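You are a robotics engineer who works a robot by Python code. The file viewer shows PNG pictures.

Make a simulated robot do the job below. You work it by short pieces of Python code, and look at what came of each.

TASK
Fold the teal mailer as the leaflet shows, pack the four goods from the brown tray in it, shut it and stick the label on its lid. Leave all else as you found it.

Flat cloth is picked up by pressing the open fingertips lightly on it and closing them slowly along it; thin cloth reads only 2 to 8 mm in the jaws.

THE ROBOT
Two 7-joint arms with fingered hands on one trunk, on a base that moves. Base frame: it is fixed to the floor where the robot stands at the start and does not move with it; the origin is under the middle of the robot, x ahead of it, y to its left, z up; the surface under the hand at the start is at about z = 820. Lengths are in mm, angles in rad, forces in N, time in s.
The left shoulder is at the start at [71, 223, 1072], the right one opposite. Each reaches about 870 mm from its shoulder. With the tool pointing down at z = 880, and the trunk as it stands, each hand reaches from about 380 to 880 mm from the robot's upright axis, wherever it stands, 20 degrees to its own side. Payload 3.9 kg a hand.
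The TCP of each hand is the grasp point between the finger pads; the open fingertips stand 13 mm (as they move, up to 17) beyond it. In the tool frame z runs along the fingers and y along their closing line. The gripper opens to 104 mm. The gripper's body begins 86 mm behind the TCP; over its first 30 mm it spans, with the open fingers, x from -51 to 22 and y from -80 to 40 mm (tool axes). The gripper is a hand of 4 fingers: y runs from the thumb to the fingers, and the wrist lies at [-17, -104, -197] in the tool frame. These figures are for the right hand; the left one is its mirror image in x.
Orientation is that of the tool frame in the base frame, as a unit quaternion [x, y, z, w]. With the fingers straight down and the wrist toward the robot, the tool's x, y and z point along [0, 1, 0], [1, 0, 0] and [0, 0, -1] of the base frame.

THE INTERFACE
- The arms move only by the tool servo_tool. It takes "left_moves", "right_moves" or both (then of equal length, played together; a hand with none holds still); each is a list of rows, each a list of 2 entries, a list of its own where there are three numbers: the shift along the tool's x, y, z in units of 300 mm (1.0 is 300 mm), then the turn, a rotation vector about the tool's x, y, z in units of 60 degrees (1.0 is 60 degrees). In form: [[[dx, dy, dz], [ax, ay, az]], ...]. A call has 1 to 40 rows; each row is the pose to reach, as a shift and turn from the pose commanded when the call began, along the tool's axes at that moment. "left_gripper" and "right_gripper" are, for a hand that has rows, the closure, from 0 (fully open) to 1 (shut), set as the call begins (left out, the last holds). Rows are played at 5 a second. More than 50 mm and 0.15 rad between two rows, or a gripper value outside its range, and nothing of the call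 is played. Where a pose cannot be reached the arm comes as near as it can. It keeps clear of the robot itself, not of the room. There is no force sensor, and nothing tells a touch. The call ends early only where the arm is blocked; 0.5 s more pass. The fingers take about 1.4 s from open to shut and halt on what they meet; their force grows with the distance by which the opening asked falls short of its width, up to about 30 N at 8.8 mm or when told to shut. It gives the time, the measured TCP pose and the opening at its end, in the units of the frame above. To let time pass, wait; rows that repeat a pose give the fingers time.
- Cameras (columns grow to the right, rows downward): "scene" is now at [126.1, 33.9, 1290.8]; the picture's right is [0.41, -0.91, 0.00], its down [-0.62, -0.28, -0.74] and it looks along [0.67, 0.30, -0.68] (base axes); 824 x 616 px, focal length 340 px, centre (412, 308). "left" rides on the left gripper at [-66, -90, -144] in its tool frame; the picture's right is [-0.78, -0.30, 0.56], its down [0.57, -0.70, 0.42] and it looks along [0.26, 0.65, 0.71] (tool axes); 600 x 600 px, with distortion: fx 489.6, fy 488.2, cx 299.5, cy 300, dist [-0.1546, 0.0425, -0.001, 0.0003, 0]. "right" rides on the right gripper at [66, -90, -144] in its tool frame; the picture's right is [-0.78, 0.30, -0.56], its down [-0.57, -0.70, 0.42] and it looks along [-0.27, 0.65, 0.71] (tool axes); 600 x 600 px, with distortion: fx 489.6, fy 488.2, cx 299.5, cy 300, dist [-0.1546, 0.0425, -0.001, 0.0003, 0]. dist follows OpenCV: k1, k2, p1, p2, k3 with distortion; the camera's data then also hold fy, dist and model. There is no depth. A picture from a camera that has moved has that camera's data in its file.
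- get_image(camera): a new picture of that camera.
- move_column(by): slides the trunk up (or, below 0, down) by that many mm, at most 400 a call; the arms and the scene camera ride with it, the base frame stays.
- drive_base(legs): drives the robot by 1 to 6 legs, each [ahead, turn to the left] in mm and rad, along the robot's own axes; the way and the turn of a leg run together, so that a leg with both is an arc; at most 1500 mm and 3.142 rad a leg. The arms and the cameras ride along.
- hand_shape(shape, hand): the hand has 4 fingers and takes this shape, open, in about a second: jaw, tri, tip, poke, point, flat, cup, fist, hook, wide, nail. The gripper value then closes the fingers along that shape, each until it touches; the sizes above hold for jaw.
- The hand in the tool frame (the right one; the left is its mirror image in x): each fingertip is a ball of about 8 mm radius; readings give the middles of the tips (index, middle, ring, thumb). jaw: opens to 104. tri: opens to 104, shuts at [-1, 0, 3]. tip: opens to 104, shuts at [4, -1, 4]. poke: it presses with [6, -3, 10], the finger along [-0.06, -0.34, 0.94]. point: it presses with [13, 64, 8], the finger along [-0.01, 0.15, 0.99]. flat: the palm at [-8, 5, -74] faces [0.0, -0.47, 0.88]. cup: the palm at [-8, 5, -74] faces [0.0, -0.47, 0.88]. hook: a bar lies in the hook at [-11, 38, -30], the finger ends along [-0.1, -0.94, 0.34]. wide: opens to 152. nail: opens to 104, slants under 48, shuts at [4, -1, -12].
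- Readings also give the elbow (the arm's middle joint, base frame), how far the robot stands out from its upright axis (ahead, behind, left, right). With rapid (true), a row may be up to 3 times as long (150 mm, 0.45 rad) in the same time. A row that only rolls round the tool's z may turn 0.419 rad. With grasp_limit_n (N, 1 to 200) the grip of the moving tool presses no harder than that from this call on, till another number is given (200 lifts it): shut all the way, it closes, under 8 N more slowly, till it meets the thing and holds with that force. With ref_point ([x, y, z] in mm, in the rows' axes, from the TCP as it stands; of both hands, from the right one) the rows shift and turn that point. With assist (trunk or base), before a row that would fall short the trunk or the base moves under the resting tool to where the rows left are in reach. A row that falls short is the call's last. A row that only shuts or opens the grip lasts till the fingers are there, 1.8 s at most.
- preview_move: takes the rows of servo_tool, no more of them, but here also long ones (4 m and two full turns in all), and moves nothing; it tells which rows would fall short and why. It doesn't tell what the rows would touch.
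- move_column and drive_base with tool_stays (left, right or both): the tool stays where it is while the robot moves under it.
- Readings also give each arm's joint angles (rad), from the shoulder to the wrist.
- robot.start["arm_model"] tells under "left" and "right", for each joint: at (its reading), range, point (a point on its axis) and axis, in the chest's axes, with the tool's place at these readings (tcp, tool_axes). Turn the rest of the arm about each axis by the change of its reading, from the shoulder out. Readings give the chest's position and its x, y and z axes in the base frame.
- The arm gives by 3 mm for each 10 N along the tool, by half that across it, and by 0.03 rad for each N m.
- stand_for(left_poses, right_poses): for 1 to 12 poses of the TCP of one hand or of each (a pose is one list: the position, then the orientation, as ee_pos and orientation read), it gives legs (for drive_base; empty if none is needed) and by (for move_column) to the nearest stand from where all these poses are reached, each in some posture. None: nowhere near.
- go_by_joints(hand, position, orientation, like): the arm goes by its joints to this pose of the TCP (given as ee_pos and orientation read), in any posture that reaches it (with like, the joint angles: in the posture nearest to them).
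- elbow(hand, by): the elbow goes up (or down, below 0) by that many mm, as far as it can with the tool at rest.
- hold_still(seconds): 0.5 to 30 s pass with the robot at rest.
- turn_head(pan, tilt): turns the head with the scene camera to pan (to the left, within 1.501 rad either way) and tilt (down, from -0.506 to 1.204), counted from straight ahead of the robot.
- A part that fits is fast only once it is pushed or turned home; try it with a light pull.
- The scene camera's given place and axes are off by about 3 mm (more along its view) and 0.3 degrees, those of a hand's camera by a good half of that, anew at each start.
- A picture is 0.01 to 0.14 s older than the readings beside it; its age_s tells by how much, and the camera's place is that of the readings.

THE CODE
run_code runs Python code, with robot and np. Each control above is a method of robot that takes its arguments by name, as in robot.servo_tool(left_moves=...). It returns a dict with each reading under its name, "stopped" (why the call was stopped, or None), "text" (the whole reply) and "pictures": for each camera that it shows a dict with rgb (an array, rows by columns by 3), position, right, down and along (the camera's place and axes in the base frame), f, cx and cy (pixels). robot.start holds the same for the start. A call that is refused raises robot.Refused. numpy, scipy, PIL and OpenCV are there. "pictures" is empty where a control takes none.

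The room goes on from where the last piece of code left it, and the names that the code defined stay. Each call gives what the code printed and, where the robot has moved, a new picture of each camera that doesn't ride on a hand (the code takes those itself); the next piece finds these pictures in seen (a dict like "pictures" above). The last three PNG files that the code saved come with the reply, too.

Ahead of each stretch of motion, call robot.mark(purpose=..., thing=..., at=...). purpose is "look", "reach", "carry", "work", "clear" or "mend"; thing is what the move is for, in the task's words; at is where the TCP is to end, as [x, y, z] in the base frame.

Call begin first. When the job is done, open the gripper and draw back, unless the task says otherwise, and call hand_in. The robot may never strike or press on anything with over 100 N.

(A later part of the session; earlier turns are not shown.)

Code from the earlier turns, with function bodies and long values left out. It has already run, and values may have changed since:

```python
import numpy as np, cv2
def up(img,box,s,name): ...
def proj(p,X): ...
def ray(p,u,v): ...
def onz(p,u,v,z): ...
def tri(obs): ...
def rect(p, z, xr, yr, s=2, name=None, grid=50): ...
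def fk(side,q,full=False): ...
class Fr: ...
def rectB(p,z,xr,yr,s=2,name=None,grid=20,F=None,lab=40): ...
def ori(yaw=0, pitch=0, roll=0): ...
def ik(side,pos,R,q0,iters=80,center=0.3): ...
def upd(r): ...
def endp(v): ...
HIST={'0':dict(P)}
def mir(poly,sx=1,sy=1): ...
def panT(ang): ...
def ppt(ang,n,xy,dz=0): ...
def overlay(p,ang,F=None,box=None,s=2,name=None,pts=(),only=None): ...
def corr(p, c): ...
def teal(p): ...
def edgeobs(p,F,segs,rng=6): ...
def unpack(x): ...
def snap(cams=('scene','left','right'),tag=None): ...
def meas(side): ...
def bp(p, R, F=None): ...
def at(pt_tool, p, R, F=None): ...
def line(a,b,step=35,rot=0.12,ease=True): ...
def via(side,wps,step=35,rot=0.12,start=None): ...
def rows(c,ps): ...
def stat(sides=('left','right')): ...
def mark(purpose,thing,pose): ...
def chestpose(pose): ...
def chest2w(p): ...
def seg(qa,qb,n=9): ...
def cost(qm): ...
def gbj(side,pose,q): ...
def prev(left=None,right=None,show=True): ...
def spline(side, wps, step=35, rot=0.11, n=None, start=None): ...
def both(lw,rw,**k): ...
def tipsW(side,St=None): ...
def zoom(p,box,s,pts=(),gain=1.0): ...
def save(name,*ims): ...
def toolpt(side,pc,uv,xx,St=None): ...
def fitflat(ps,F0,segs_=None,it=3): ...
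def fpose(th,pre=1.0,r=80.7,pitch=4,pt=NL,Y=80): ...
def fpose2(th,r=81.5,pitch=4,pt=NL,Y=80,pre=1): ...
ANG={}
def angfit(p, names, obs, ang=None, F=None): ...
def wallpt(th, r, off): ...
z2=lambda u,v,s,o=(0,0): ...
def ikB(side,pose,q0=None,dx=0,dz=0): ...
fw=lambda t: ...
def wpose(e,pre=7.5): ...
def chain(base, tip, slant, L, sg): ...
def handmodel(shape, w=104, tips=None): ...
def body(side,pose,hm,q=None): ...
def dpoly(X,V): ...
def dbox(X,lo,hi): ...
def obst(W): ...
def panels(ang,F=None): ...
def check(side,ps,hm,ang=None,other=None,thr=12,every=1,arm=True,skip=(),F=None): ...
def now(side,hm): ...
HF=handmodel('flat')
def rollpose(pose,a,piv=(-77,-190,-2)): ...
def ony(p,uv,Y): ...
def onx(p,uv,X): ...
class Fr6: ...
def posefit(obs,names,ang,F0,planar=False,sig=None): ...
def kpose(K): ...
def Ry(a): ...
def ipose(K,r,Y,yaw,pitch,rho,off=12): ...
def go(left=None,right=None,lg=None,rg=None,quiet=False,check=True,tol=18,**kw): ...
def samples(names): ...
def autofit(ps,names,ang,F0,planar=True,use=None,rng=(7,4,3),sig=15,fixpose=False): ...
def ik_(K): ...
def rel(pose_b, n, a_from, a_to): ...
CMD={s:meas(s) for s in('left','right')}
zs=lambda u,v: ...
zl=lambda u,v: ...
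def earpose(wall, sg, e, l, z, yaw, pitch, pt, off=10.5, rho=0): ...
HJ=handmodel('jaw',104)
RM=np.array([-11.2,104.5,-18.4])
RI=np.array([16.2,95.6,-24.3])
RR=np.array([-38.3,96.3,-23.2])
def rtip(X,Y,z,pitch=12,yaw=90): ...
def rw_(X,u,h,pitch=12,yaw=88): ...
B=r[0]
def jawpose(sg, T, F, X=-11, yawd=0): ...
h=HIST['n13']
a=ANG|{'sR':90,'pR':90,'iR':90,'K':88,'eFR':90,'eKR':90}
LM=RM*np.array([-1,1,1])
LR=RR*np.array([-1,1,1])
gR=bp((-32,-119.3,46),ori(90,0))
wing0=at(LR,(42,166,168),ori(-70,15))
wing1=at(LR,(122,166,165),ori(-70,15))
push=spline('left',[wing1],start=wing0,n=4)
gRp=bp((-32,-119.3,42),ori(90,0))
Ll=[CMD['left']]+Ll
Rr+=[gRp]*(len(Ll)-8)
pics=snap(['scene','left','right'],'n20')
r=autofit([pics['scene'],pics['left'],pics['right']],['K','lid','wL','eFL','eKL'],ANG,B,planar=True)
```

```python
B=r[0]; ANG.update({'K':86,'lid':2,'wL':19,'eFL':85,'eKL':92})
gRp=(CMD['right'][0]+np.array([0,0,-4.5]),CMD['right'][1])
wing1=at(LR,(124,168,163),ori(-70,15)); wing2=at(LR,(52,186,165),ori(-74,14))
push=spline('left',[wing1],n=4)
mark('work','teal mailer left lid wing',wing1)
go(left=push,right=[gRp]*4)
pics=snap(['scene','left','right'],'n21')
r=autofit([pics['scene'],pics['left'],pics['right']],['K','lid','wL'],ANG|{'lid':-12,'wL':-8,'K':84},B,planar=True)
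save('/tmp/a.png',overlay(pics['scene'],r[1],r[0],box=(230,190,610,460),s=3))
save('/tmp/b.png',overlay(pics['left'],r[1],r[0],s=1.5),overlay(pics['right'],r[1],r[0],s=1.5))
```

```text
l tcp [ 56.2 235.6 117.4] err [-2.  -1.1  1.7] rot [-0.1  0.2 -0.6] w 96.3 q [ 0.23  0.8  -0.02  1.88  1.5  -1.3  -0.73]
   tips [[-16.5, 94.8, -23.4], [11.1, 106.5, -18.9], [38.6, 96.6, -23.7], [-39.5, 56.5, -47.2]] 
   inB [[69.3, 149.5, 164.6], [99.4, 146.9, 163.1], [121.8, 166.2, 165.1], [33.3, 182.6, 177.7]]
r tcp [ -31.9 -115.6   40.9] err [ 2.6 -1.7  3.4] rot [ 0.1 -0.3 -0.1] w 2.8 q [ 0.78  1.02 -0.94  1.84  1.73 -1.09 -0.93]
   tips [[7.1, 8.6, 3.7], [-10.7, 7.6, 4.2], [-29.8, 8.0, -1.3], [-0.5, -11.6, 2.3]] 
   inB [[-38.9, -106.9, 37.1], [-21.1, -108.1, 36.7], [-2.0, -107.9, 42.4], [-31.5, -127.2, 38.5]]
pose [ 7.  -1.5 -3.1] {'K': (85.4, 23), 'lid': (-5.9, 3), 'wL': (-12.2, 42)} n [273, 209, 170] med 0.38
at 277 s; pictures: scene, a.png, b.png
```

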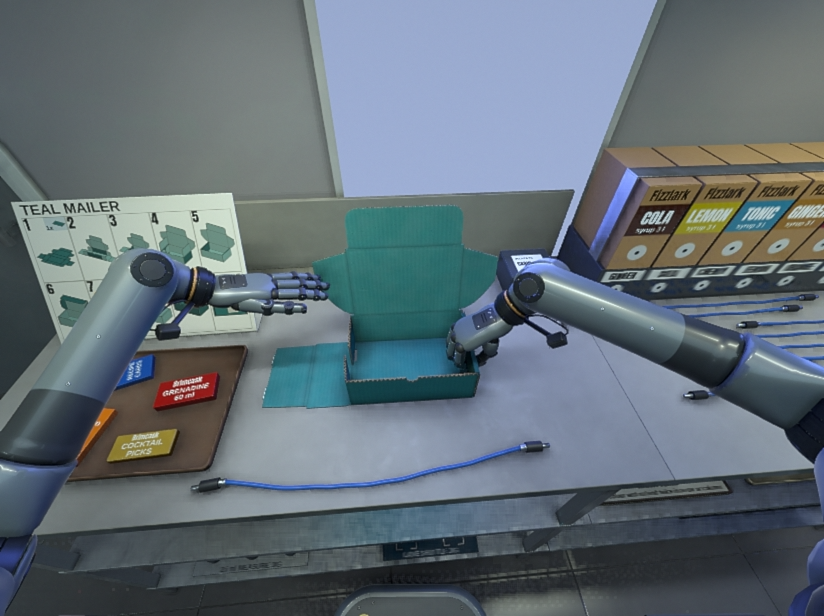

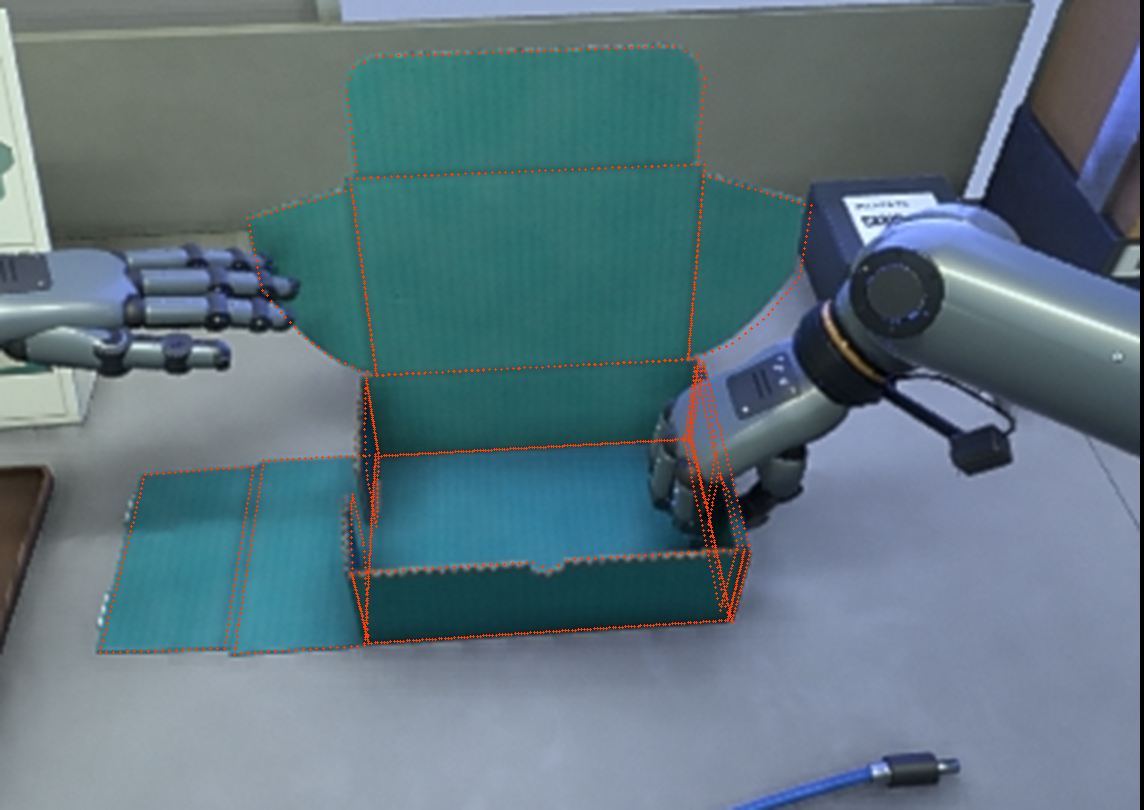

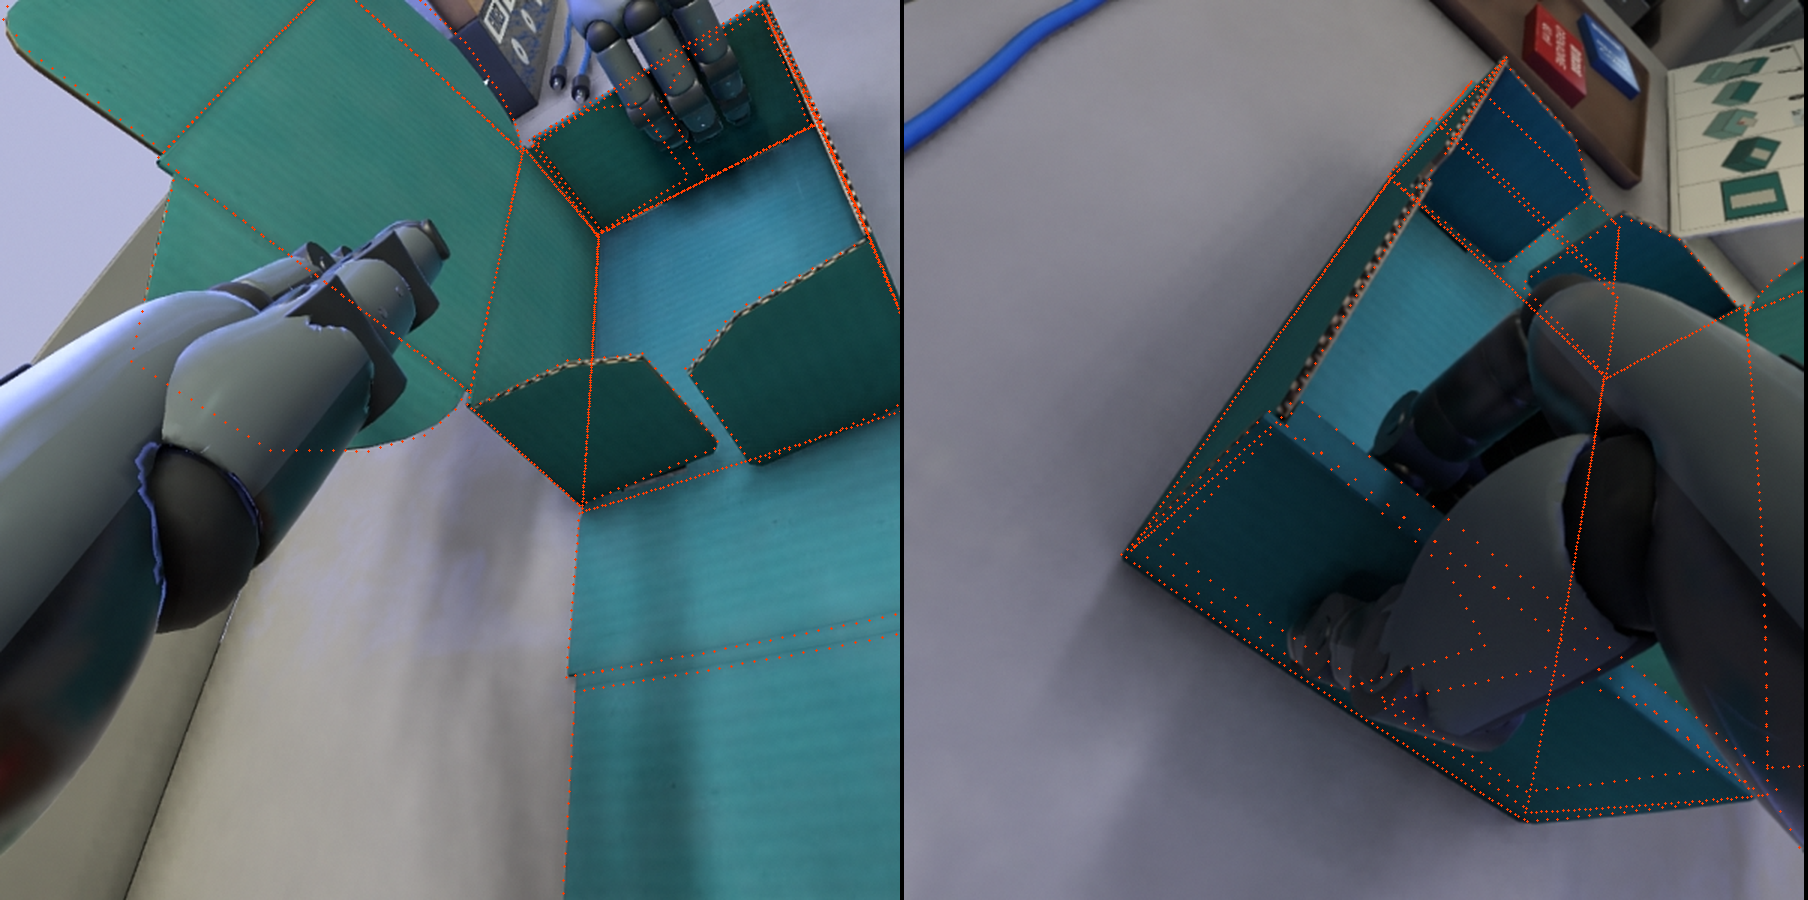

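```python
B=r[0]
wing2=at(LR,(48,205,150),ori(-78,12))
Ll=spline('left',[at(LR,(75,175,162),ori(-72,14)),wing2],n=3)
mark('reach','teal mailer left side wall',wing2)
go(left=Ll)
pics=snap(['scene','left','right'],'n22')
r=autofit([pics['scene'],pics['left'],pics['right']],['K','lid','wL'],ANG|{'lid':0,'wL':5,'K':86},B,planar=True)
save('/tmp/a.png',overlay(pics['scene'],r[1],r[0],box=(230,190,610,460),s=3))
save('/tmp/b.png',overlay(pics['left'],r[1],r[0],s=1.5),overlay(pics['right'],r[1],r[0],s=1.5))
print(np.round(ppt(r[1],'wL',(276,181.5))),np.round(ppt(r[1],'wL',(222.4,181.5))),np.round(ppt(r[1],'wL',(189.6,160.6))))
```

```text
l tcp [ -8.6 284.8 108.6] err [-0.6  0.3  1.3] rot [-0.  -0.1 -0.2] w 96.3 q [ 0.15  0.87  0.06  1.88  1.65 -1.46 -0.94]
   tips [[-16.5, 94.8, -23.4], [11.1, 106.5, -18.9], [38.6, 96.6, -23.7], [-41.7, 56.1, -47.4]] 
   inB [[-6.9, 195.4, 151.2], [22.7, 188.9, 149.3], [47.4, 205.0, 152.0], [-40.3, 232.2, 166.6]]
pose [-0.1  0.1 -0.2] {'K': (84.4, 20), 'lid': (-0.0, 6), 'wL': (0.3, 50)} n [278, 246, 191] med 0.4
[ 96. 181. 198.] [ 91. 181. 145.] [ 88. 161. 112.]
at 278 s; pictures: scene, a.png, b.png
```

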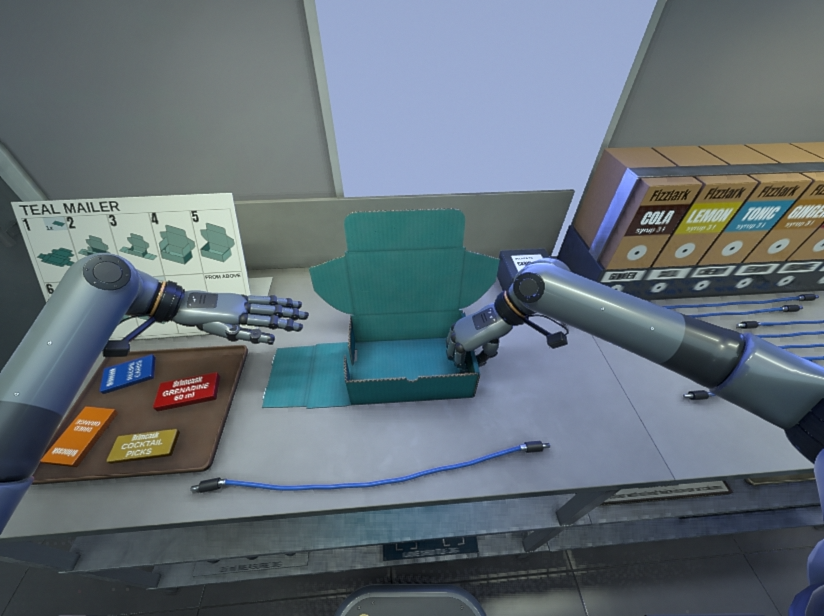

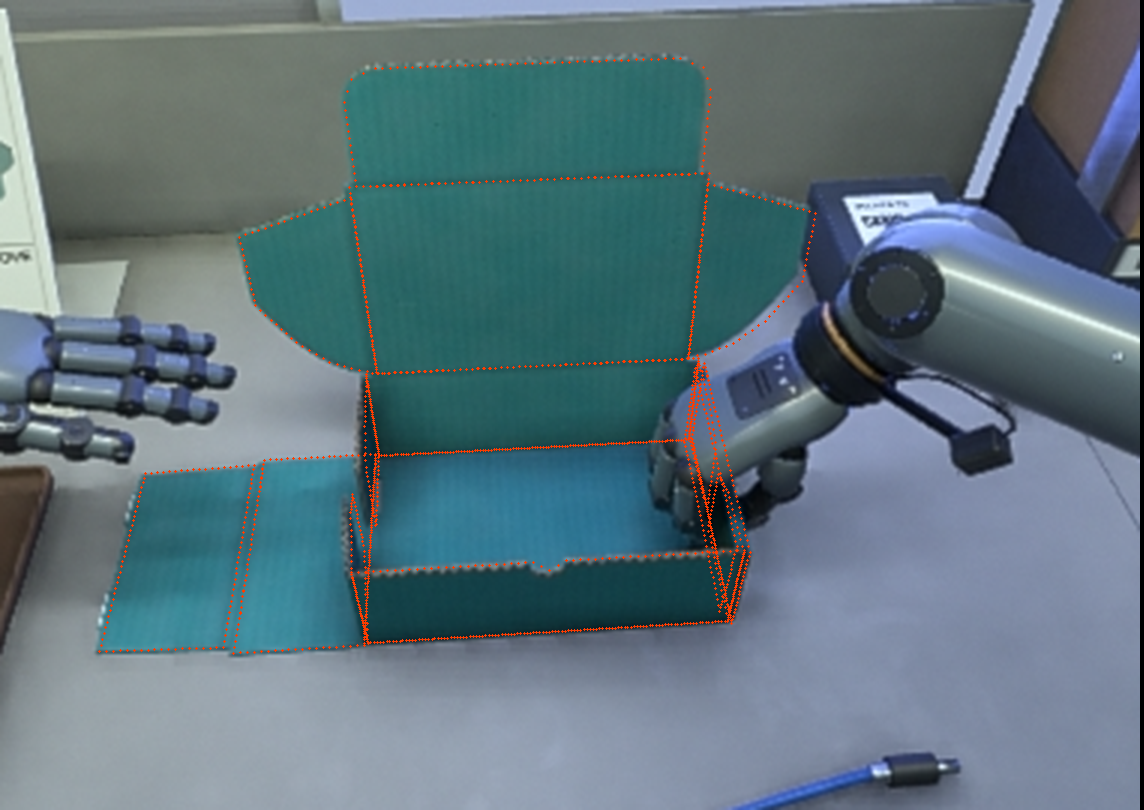

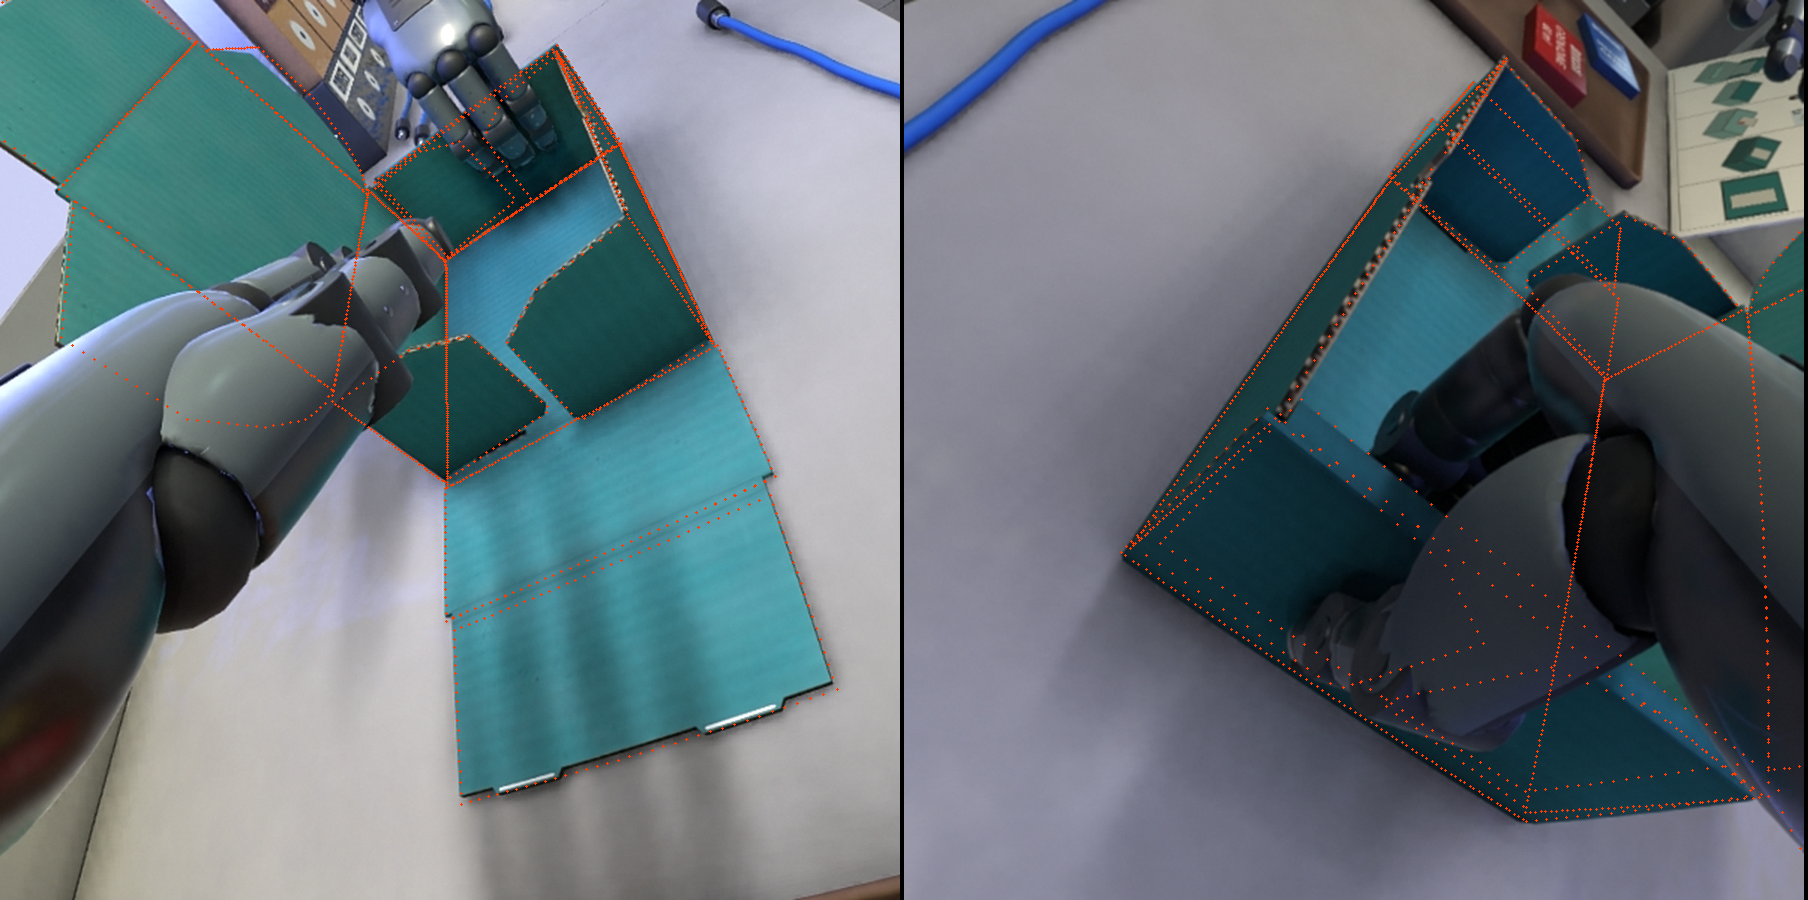

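```python
B=r[0]; ANG.update({'K':85,'lid':0,'wL':0})
from scipy.spatial.transform import Rotation as Rot
def tilt(pose,a,piv=(77,0,-2.5),F=None):
    F=F or B
    Rw=F.R@Rot.from_euler('y',a,degrees=True).as_matrix()@F.R.T; c=F.w(np.array(piv,float))
    return (c+Rw@(pose[0]-c),Rw@pose[1])
g0=(CMD['right'][0]+np.array([0,0,3.4]),CMD['right'][1])
def ltip(X,Y,z,pitch=5,yaw=-90): return at(LM,(X,Y,z),ori(yaw,pitch))
ldown=ltip(-28,303,9.5)
Ll=spline('left',[ltip(0,265,125,9,-84),ltip(-24,304,70,6,-90),ldown],step=36)
n=len(Ll); print(n)
Rr=[g0]*(n-4)+[tilt(g0,a) for a in (4,10,16,19)]
check('left',Ll,HF,ang=ANG,thr=15)
prev(Ll,Rr)
```

```text
7
left jm 0.47 {'table': (-1, 'm2', 6), 'tray': (10, 'r1', 6), 'goods': (-1, 't1', 6), 'iL': (10, 'm2', 6)}
every row is in reach
at 278 s; pictures: scene
```

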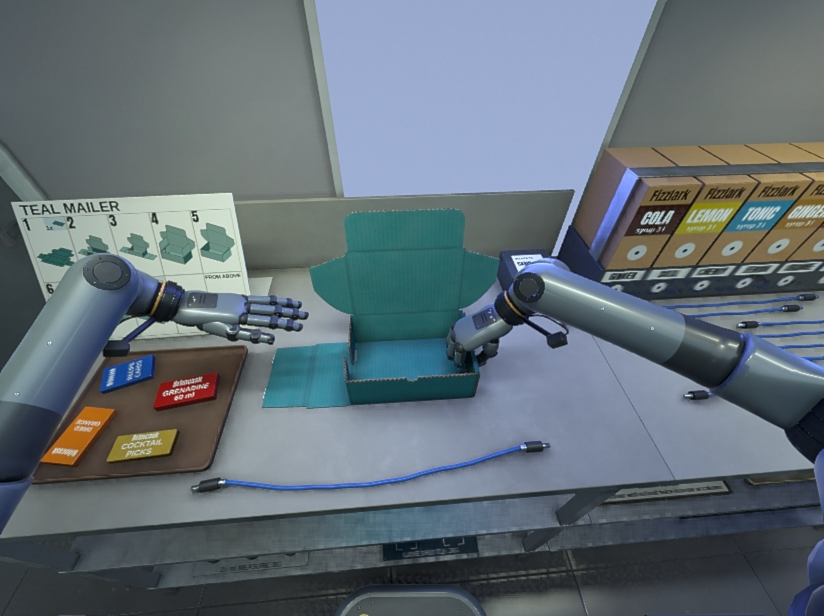

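```python
ldown=ltip(-28,302,11,pitch=1)
Ll=spline('left',[ltip(0,265,125,8,-84),ltip(-24,303,70,3,-90),ldown],step=36)
n=len(Ll)
Rr=[g0]*(n-4)+[tilt(g0,a) for a in (4,10,16,19)]
check('left',Ll,HF,ang=ANG,thr=15)
mark('reach','teal mailer left side wall',ldown)
go(left=Ll,right=Rr)
pics=snap(['scene','left','right'],'n23')
save('/tmp/a.png',zoom(pics['scene'],(230,190,610,460),3))
save('/tmp/b.png',zoom(pics['left'],(0,0,600,600),1.5),zoom(pics['right'],(0,0,600,600),1.5))
```

```text
left jm 0.48 {'table': (1, 'm2', 5), 'tray': (14, 'r1', 5), 'goods': (7, 't1', 5), 'iL': (10, 'm2', 5)}
l tcp [-39.6 407.5  -9.4] err [-0.4  1.4 -0.2] rot [ 0.1  0.1 -0. ] w 96.3 q [ 0.12  0.92 -0.02  1.55  1.57 -1.59 -1.44]
   tips [[-16.5, 94.8, -23.4], [11.1, 106.5, -18.9], [38.6, 96.6, -23.7], [-41.7, 56.1, -47.4]] 
   inB [[-56.1, 313.1, 15.5], [-28.6, 301.3, 11.2], [-1.0, 311.3, 15.7], [-81.3, 352.2, 39.0]]
r tcp [ -13.6 -116.6   74.6] err [ 1.  -1.9 -0.4] rot [-0.1 -0.1 -0. ] w 2.1 q [ 0.98  0.84 -0.95  1.46  1.97 -1.43 -0.9 ]
   tips [[7.1, 8.6, 3.7], [-10.7, 7.6, 4.2], [-30.5, 6.7, -0.9], [-0.5, -11.6, 2.3]] 
   inB [[-21.9, -108.3, 73.5], [-5.2, -108.5, 67.2], [15.2, -108.4, 65.6], [-13.3, -128.1, 72.1]]
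at 281 s; pictures: scene, a.png, b.png
```

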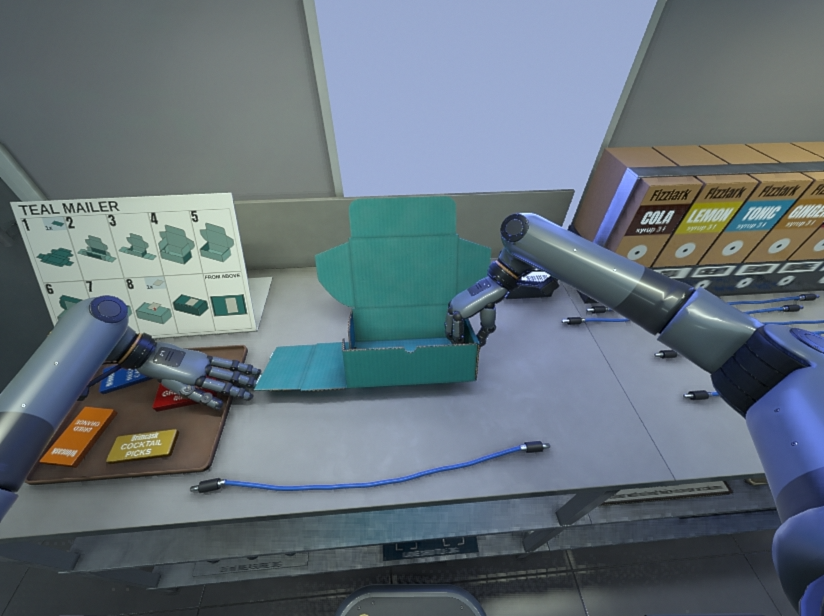

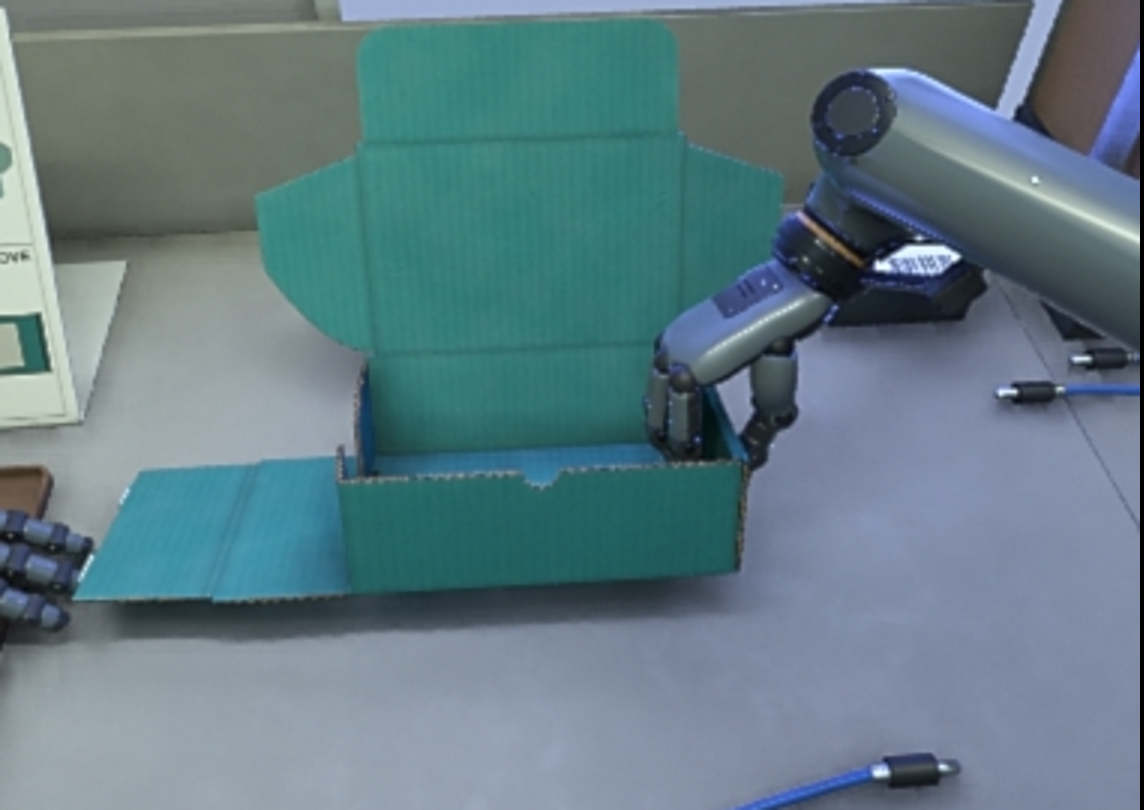

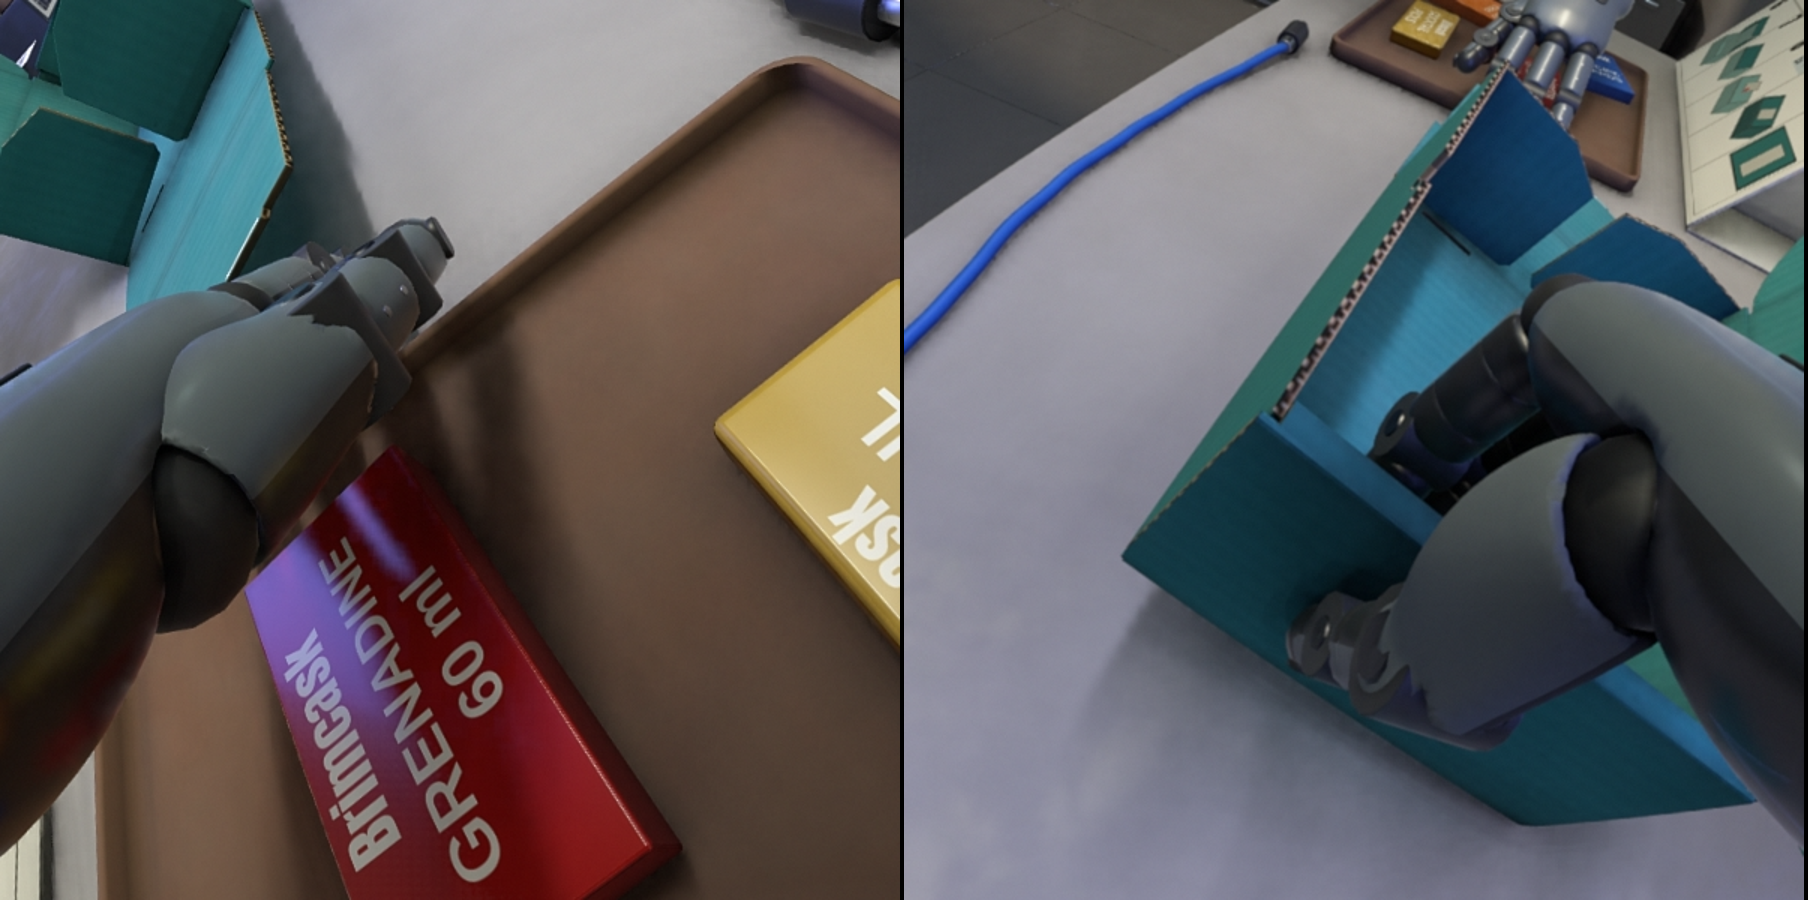

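```python
t=tri([(pics['scene'],)+tuple(z2(74,601,3,(230,190))),(pics['left'],291/1.5,164/1.5)]); c=B.l(t[0]); print(np.round(c,1),t[1])
if c[2]>38 and abs(c[1]-285)<8:
    Ll=[ltip(-27,284,10.5,4),ltip(-24,262,10,9),ltip(-22,245,10.5,12)]+[ltip(-22,245,10.5,12)]*4
    Rr=[CMD['right']]*3+[tilt(g0,a) for a in (14,8,3,0)]
    check('left',Ll,HF,ang=ANG,thr=15,skip=('iL','pL','sL'))
    go(left=Ll,right=Rr)
    pics=snap(['scene','left','right'],'n24')
    r=autofit([pics['scene'],pics['left'],pics['right']],['K','sL','pL'],ANG|{'sL':11,'pL':5},B,planar=True)
    save('/tmp/a.png',overlay(pics['scene'],r[1],r[0],box=(230,190,610,460),s=3))
    save('/tmp/b.png',overlay(pics['left'],r[1],r[0],s=1.5),overlay(pics['right'],r[1],r[0],s=1.5))
```

```text
[-62.3 290.6  47.1] [array([ 0. , -0.1]), array([ 0.3, -0.1])]
left jm 0.47 {'table': (-1, 'm2', 1), 'goods': (1, 't0', 2)}
l tcp [-33.8 342.9 -29.7] err [-0.6 -0.5 -0.5] rot [ 0.2  0.  -0.2] w 96.3 q [ 0.15  0.8  -0.03  1.49  1.64 -1.56 -1.47]
   tips [[-16.5, 94.8, -23.4], [11.1, 106.5, -18.9], [38.6, 96.6, -23.7], [-41.7, 56.1, -47.4]] 
   inB [[-50.6, 254.9, 12.5], [-23.1, 242.4, 10.5], [4.5, 253.0, 13.1], [-75.7, 297.8, 28.1]]
r tcp [ -35.6 -115.9   41.5] err [-0.8 -1.2  0.6] rot [ 0.1 -0.1  0. ] w 2.2 q [ 0.79  1.03 -0.94  1.85  1.73 -1.08 -0.92]
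   tips [[7.1, 8.6, 3.7], [-10.7, 7.6, 4.2], [-30.3, 7.0, -2.4], [1.2, -12.1, 1.9]] 
   inB [[-43.1, -107.6, 37.8], [-25.3, -107.8, 37.3], [-5.7, -107.4, 43.9], [-36.2, -128.0, 39.5]]
pose [ 2.4 -1.3 -2.4] {'K': (83.4, 19), 'sL': (11.1, 31), 'pL': (11.4, 0)} n [245, 144, 182] med 0.61
at 283 s; pictures: scene, a.png, b.png
```

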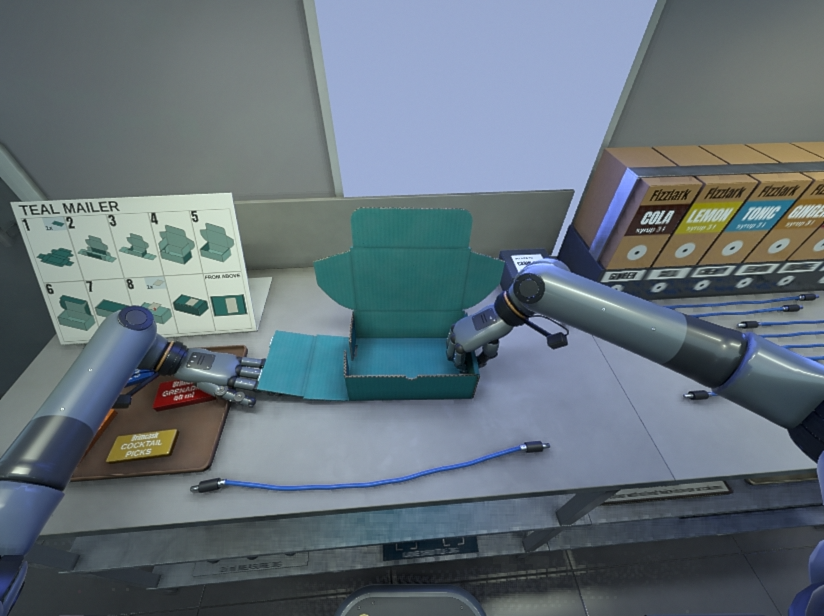

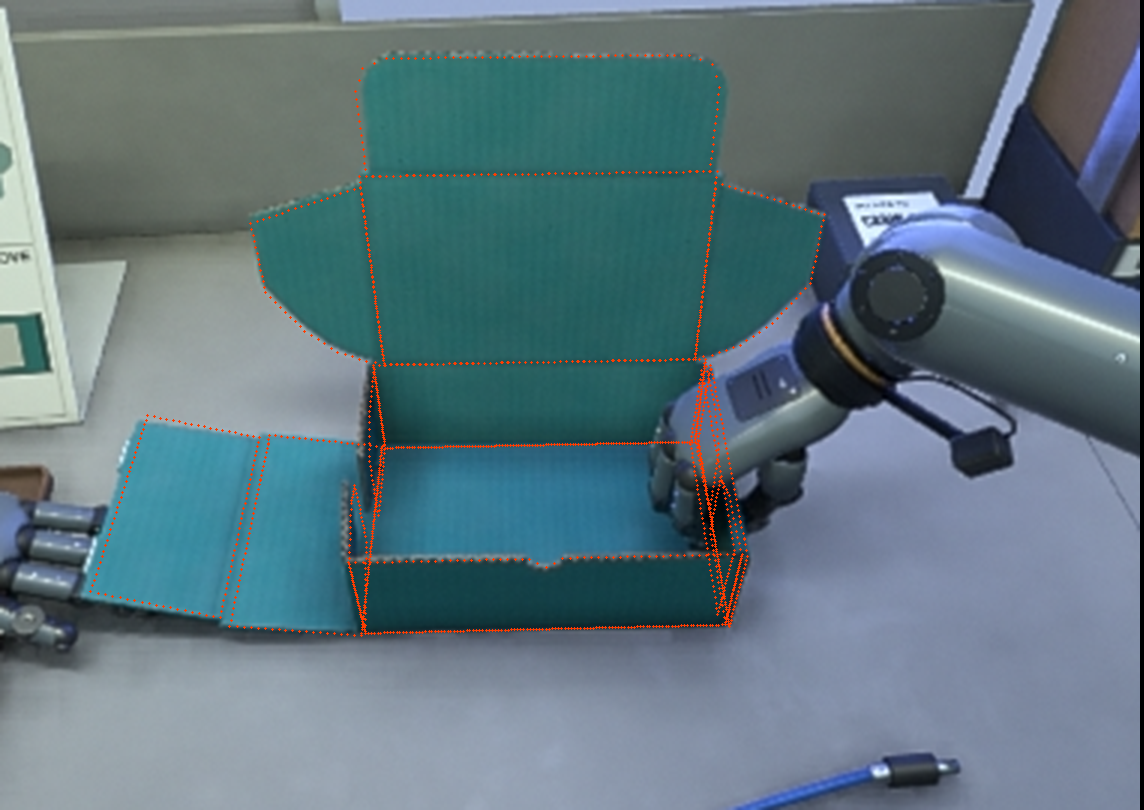

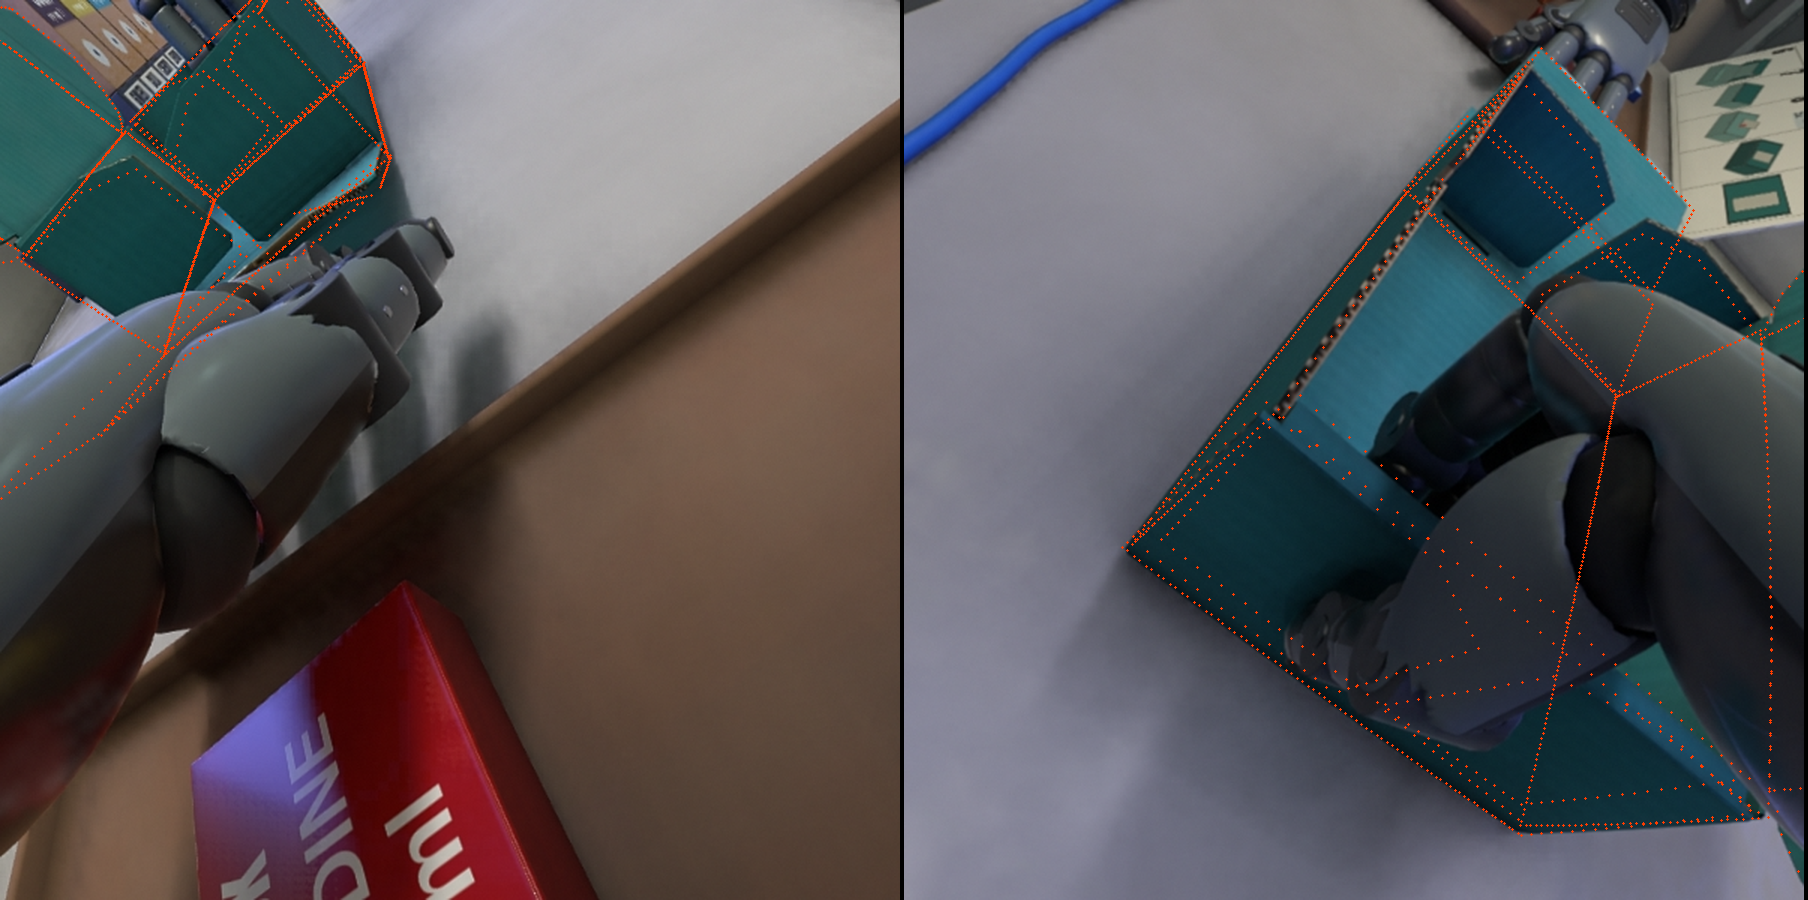

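```python
B=r[0]; ANG.update({'K':85,'sL':11,'pL':10})
for Y in (-116,-108,-100,-92):
    print(Y,end=' '); check('right',[bp((-15,Y,13.5),ori(90,-2))],HJ,ang=ANG,thr=12,skip=('base',))
print(np.round(B.l(CMD['right'][0])))
```

```text
-116 right jm 0.74 {'table': (2, 'm2', 0), 'sR': (12, 't0', 0), 'pR': (8, 'palm', 0), 'iR': (9, 'palm', 0)}
-108 right jm 0.73 {'table': (2, 'm2', 0), 'sR': (5, 't0', 0), 'pR': (6, 't0', 0)}
-100 right jm 0.73 {'table': (2, 'm2', 0), 'eFR': (7, 't0', 0), 'sR': (-2, 't0', 0), 'pR': (-1, 't0', 0), 'iR': (6, 't0', 0)}
-92 right jm 0.74 {'table': (2, 'm2', 0), 'eFR': (0, 't0', 0), 'sR': (-8, 't0', 0), 'pR': (-8, 't0', 0), 'iR': (0, 't0', 0)}
[ -32. -115.   41.]
at 283 s; pictures: none, as the robot has not moved
```

```python
c0=CMD['right']
Rr=[c0,bp((-24,-112,32),ori(90,-2)),bp((-16,-110,16),ori(90,-4)),bp((-15,-110,7),ori(90,-5)),bp((-15,-110,1.5),ori(90,-5))]
mark('work','teal mailer floor',Rr[-1])
go(right=Rr,rg=0)
pics=snap(['scene','left','right'],'n25')
r=autofit([pics['scene'],pics['left'],pics['right']],['K','sL','pL'],ANG,B,planar=True)
save('/tmp/a.png',overlay(pics['scene'],r[1],r[0],box=(230,190,610,460),s=3))
save('/tmp/b.png',overlay(pics['left'],r[1],r[0],s=1.5),overlay(pics['right'],r[1],r[0],s=1.5))
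```

```text
r tcp [ -13.7 -108.5   15.3] err [ 1.3  1.5 13.8] rot [ 3.  -1.3  0.2] w 92.2 q [ 0.82  0.96 -1.02  1.78  1.62 -1.   -0.83]
   tips [[12.0, 59.7, 4.1], [-11.0, 58.7, 3.0], [-34.9, 59.8, 0.7], [0.0, -60.3, 0.8]] 
   inB [[-25.7, -49.0, 8.8], [-2.7, -49.9, 10.4], [21.1, -48.7, 13.2], [-13.6, -168.8, 16.6]]
pose [1.  2.8 0.4] {'K': (84.9, 12), 'sL': (9.2, 39), 'pL': (15.3, 0)} n [274, 154, 147] med 0.39
at 290 s; pictures: scene, a.png, b.png
```

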